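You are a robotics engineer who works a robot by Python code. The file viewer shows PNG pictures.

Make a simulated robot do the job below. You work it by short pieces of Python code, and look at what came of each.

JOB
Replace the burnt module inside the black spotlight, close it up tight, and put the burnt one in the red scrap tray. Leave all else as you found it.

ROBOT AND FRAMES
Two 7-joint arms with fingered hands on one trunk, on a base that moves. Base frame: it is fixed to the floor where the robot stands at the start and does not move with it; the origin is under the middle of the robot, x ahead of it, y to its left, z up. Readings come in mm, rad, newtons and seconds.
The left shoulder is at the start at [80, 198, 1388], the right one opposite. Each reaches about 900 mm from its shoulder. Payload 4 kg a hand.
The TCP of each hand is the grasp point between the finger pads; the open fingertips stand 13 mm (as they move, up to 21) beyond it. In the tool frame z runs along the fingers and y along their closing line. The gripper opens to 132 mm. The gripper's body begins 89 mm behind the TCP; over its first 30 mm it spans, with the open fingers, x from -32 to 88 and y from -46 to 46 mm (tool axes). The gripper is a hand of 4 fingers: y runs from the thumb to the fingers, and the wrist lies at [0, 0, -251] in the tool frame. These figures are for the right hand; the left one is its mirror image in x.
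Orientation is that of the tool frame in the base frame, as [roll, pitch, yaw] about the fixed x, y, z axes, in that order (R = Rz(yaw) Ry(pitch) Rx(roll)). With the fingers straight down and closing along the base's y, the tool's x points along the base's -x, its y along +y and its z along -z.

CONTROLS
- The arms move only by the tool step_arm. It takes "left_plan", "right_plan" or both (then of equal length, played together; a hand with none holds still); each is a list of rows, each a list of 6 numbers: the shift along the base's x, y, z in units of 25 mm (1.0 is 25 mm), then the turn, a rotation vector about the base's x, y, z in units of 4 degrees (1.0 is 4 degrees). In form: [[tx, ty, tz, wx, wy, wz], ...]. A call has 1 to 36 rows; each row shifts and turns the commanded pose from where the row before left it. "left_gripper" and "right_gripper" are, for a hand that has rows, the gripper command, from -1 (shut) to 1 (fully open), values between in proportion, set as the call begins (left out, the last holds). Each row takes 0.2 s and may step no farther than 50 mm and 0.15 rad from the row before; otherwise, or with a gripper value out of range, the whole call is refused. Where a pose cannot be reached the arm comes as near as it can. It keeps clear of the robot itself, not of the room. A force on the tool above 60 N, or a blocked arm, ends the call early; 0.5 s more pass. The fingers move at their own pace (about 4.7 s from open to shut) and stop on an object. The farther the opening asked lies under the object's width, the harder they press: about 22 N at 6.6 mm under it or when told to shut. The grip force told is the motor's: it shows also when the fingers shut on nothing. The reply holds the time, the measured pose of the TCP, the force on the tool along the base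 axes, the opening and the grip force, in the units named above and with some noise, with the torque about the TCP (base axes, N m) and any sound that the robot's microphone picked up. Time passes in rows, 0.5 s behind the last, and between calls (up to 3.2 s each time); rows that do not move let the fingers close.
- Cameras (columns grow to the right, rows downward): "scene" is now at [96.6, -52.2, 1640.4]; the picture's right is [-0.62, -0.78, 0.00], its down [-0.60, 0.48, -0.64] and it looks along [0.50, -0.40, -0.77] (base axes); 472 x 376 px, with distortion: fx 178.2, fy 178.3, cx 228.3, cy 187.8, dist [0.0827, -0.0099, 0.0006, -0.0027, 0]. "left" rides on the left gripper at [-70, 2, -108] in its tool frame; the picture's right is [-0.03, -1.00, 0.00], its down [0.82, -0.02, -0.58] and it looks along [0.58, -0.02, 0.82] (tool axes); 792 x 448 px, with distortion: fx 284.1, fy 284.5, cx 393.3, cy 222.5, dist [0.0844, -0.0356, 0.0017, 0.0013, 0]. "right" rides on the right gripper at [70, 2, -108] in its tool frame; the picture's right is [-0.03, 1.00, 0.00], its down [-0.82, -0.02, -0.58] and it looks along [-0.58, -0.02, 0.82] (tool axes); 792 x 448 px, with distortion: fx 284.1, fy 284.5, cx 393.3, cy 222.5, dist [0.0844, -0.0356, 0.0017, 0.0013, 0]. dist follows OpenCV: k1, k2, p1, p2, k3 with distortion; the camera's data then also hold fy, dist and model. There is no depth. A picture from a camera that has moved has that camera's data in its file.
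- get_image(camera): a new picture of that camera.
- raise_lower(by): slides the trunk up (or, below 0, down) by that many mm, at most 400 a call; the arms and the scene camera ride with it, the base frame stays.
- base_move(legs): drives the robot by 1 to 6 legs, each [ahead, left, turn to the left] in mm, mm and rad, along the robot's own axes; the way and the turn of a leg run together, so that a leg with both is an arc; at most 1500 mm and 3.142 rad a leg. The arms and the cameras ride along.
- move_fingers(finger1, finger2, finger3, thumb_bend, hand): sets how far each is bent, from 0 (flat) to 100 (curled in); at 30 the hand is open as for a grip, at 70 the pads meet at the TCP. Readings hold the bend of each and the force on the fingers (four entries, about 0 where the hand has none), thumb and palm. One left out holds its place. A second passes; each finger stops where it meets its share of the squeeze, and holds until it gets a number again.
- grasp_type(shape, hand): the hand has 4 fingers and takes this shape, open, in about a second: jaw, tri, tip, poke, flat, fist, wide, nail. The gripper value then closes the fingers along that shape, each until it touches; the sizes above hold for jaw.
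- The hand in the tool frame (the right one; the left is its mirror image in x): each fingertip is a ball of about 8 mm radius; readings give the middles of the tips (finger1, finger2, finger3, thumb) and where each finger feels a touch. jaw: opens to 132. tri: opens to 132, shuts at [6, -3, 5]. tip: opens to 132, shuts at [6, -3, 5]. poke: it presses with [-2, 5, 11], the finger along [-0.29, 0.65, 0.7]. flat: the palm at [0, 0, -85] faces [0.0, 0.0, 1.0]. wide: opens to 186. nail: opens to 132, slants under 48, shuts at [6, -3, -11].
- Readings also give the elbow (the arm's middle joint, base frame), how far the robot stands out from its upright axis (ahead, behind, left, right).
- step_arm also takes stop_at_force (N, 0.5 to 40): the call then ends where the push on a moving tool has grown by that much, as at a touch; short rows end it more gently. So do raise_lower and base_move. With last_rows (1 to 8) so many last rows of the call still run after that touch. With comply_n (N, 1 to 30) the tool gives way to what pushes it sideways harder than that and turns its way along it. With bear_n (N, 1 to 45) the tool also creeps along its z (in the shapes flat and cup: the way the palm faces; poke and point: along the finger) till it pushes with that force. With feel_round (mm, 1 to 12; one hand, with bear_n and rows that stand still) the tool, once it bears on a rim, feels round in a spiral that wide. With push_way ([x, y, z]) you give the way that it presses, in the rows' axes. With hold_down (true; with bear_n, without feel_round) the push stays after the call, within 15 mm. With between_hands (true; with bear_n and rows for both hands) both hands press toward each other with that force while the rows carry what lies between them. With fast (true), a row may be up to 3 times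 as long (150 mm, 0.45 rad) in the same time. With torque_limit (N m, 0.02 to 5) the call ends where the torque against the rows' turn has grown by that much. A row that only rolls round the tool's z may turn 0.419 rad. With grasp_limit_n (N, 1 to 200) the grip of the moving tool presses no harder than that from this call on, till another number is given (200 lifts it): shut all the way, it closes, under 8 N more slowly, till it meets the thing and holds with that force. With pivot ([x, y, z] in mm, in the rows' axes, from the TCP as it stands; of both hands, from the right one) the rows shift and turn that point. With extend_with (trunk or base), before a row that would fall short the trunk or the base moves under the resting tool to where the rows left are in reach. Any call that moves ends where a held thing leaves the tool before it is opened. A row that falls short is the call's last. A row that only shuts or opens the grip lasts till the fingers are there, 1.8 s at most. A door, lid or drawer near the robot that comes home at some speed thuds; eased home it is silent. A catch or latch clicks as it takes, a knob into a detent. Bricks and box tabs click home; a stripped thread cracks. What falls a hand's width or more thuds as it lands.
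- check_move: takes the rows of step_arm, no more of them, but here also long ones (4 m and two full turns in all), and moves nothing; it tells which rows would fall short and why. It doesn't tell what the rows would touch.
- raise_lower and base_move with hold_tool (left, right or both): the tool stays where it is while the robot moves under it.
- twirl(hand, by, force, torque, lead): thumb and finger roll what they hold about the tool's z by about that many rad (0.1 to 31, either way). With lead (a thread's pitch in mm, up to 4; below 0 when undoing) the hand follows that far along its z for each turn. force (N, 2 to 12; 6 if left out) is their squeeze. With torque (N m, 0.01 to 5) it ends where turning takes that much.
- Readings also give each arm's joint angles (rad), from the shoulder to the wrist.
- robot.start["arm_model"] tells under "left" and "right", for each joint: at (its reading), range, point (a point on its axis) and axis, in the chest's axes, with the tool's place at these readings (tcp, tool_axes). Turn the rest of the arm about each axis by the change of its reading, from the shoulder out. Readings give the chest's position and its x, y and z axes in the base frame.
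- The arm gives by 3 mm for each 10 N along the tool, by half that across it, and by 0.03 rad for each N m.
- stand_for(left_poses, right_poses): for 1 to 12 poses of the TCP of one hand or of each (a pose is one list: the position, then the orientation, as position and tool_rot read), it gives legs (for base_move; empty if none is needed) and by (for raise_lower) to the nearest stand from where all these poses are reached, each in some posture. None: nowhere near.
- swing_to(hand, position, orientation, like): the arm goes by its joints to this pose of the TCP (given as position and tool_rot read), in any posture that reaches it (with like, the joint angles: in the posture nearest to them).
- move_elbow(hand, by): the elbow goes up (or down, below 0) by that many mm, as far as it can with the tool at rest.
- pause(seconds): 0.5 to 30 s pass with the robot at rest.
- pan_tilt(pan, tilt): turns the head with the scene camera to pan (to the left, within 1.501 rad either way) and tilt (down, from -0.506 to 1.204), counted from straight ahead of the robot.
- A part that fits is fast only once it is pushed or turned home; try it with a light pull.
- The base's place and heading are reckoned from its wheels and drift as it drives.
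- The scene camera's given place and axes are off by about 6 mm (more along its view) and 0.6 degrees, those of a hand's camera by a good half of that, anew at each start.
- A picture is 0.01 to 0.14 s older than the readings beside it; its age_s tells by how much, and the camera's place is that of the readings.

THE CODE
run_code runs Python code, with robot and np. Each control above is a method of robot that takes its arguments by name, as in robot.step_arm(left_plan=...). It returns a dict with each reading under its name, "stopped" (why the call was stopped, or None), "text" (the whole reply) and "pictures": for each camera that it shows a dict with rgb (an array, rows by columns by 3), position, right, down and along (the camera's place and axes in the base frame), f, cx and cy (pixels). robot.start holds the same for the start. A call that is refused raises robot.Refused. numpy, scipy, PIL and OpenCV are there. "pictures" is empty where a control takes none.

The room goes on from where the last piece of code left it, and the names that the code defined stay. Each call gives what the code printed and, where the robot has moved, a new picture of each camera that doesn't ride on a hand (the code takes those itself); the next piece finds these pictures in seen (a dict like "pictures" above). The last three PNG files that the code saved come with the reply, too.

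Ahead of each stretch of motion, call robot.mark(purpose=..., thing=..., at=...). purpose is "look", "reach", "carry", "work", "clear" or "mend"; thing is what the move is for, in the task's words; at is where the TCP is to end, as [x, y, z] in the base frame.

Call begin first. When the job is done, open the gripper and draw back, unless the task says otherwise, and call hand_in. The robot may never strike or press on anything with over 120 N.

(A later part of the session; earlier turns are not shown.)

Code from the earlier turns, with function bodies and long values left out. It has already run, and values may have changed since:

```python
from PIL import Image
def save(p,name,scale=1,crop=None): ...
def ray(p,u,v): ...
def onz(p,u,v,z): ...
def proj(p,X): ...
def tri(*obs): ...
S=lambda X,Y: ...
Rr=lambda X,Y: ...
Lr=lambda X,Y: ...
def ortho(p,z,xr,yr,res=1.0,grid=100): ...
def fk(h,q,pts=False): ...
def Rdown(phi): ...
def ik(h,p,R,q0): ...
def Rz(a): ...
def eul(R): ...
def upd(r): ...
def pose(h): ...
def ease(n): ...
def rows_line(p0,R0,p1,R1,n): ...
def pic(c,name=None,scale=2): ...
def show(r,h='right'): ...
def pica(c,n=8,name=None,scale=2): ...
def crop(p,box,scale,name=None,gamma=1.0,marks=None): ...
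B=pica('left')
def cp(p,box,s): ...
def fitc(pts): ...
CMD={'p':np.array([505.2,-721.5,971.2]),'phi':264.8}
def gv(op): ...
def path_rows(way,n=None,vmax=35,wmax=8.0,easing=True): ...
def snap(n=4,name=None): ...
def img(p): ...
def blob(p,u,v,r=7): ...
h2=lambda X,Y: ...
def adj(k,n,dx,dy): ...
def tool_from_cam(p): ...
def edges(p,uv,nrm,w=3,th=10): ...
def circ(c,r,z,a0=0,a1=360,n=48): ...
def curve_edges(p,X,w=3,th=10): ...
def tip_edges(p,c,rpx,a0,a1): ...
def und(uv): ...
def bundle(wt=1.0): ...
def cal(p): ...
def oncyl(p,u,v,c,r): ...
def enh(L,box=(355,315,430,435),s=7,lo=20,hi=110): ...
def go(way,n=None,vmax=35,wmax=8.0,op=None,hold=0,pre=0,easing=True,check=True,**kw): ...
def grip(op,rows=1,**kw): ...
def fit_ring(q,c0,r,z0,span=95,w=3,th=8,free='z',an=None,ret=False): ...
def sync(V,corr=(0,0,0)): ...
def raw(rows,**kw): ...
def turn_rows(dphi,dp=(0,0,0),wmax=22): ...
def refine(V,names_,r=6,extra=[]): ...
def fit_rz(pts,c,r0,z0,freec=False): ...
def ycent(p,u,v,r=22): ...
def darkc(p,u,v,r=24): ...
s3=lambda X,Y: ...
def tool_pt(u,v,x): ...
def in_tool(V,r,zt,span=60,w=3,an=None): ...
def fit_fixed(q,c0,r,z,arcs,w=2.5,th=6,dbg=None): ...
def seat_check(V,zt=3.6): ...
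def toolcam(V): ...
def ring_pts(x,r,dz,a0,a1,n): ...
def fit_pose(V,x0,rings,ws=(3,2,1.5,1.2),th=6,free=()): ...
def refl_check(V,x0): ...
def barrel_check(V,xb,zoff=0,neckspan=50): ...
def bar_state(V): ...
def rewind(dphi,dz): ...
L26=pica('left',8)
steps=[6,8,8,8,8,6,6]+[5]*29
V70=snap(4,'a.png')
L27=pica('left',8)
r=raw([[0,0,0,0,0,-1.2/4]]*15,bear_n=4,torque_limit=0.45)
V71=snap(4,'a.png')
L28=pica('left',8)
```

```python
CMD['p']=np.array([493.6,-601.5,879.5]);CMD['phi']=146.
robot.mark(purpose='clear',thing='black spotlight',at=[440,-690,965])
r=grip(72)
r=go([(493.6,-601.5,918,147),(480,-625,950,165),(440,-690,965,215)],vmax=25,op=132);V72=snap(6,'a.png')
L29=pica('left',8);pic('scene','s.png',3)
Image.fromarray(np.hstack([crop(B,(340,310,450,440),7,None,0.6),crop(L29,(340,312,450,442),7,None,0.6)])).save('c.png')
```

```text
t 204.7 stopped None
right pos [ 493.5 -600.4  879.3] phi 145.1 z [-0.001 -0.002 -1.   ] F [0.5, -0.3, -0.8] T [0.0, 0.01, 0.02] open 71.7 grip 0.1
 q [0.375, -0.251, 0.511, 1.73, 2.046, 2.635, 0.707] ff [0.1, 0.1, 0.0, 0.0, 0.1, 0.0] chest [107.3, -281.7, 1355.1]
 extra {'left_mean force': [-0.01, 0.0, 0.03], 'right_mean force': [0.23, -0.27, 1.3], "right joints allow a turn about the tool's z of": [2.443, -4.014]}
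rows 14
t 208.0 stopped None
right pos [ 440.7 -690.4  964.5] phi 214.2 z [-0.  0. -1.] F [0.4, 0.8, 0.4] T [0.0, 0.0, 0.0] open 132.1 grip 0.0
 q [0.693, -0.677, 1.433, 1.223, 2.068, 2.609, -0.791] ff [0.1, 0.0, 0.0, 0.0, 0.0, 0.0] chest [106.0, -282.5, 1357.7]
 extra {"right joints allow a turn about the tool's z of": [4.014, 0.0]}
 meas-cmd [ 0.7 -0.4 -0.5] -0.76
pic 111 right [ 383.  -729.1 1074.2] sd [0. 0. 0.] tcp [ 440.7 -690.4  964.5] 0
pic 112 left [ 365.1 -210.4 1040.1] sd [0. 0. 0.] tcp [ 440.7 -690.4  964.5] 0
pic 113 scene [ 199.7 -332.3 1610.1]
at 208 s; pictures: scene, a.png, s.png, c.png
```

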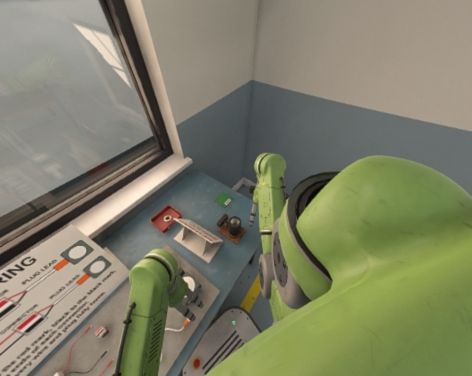

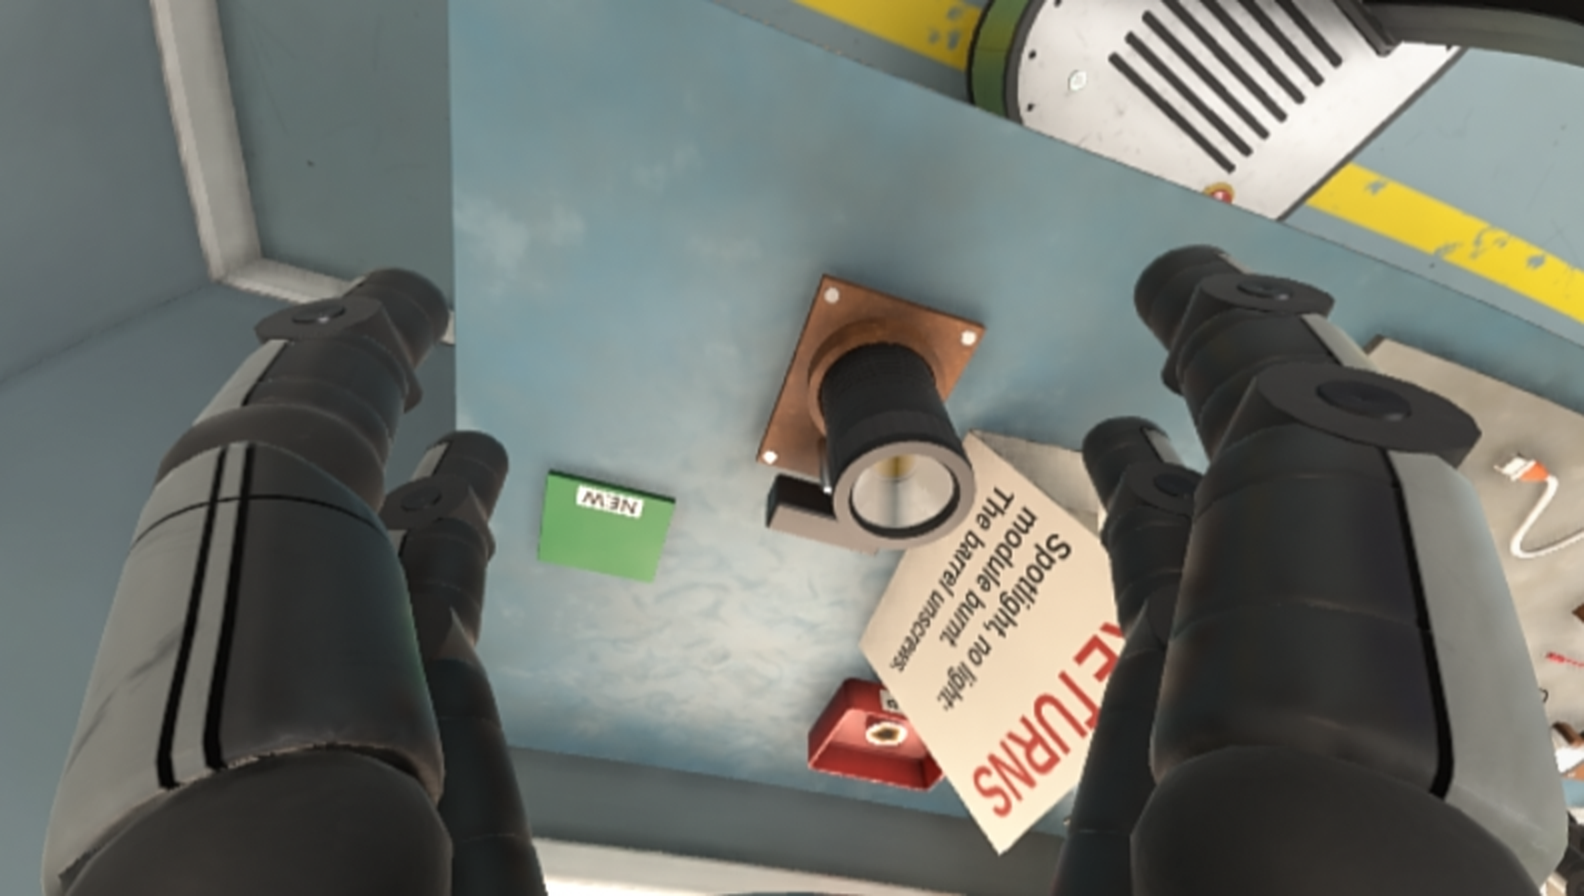

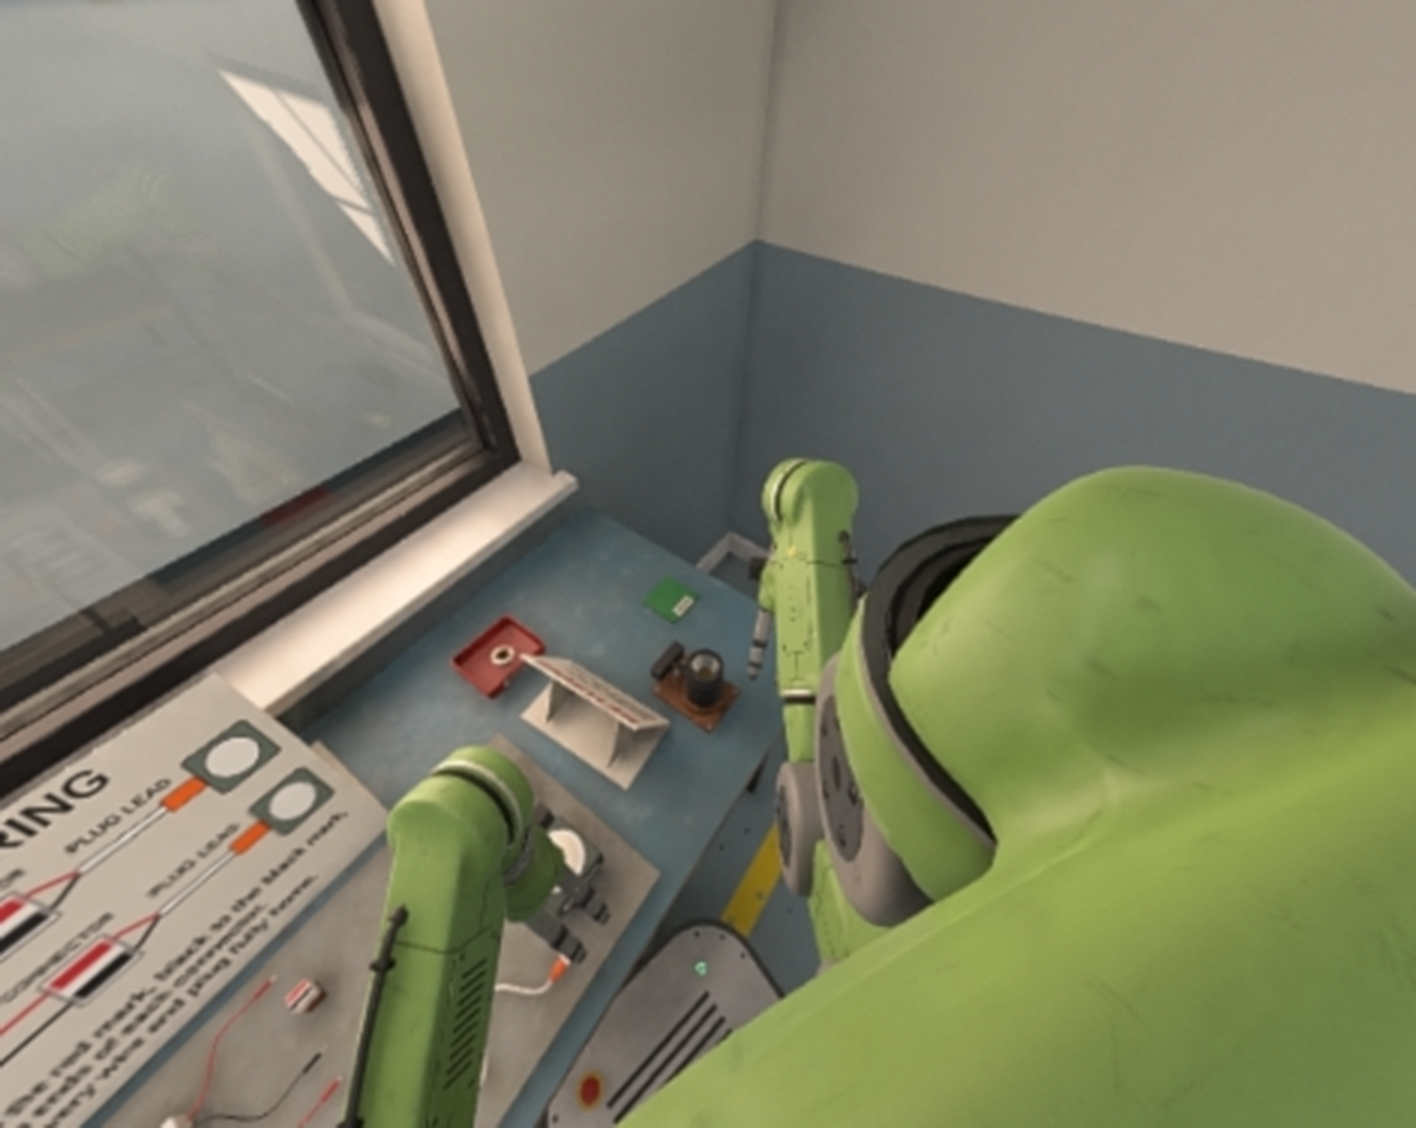

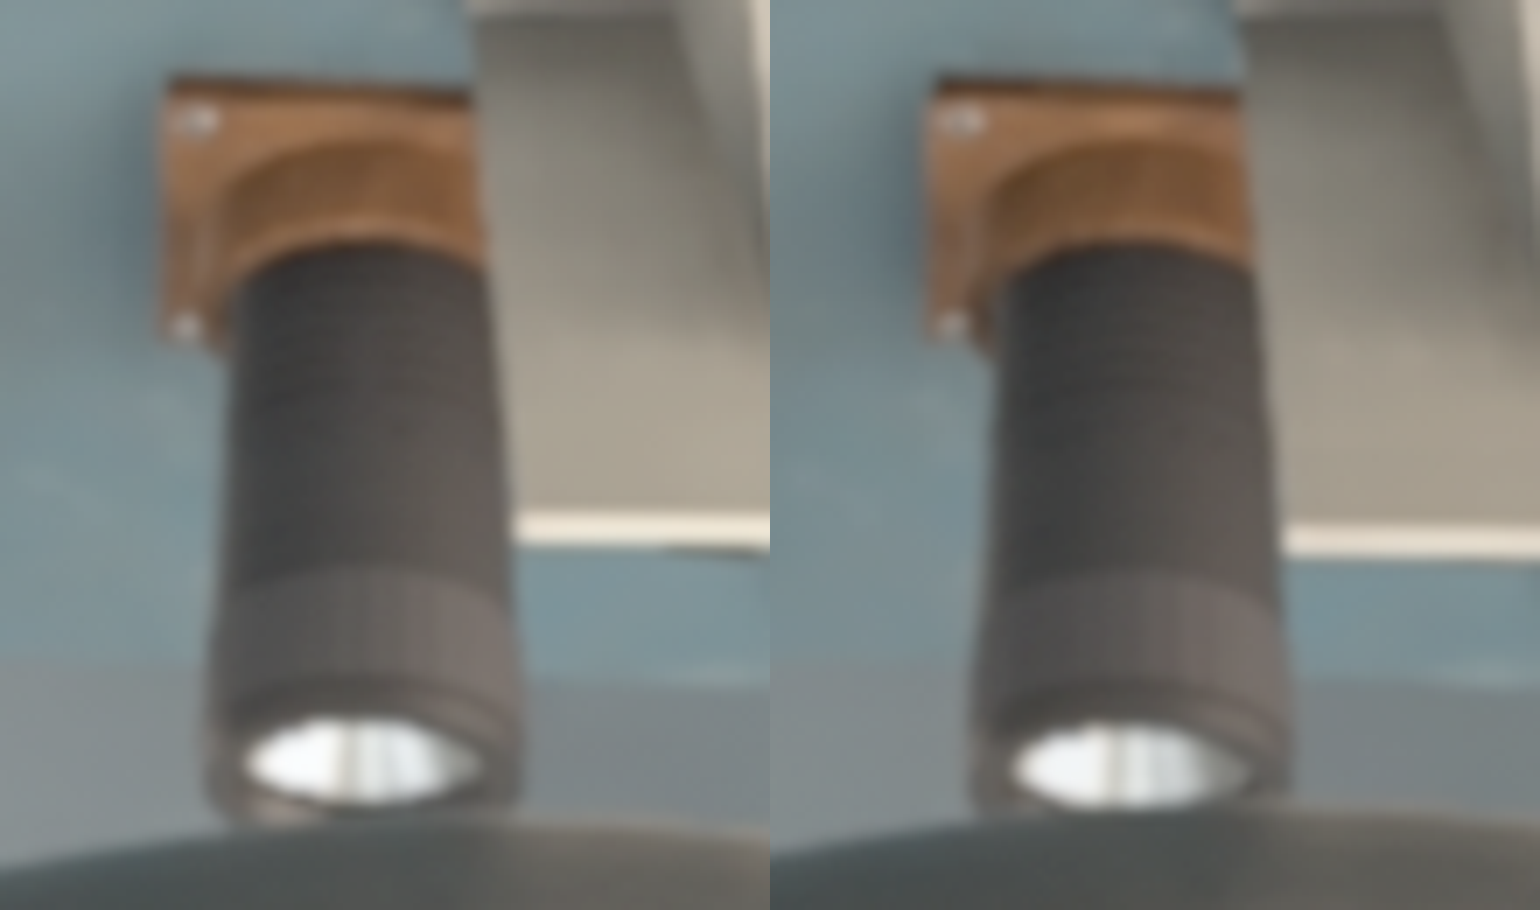

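Request:
hand_in()

```text
Handed in.
```

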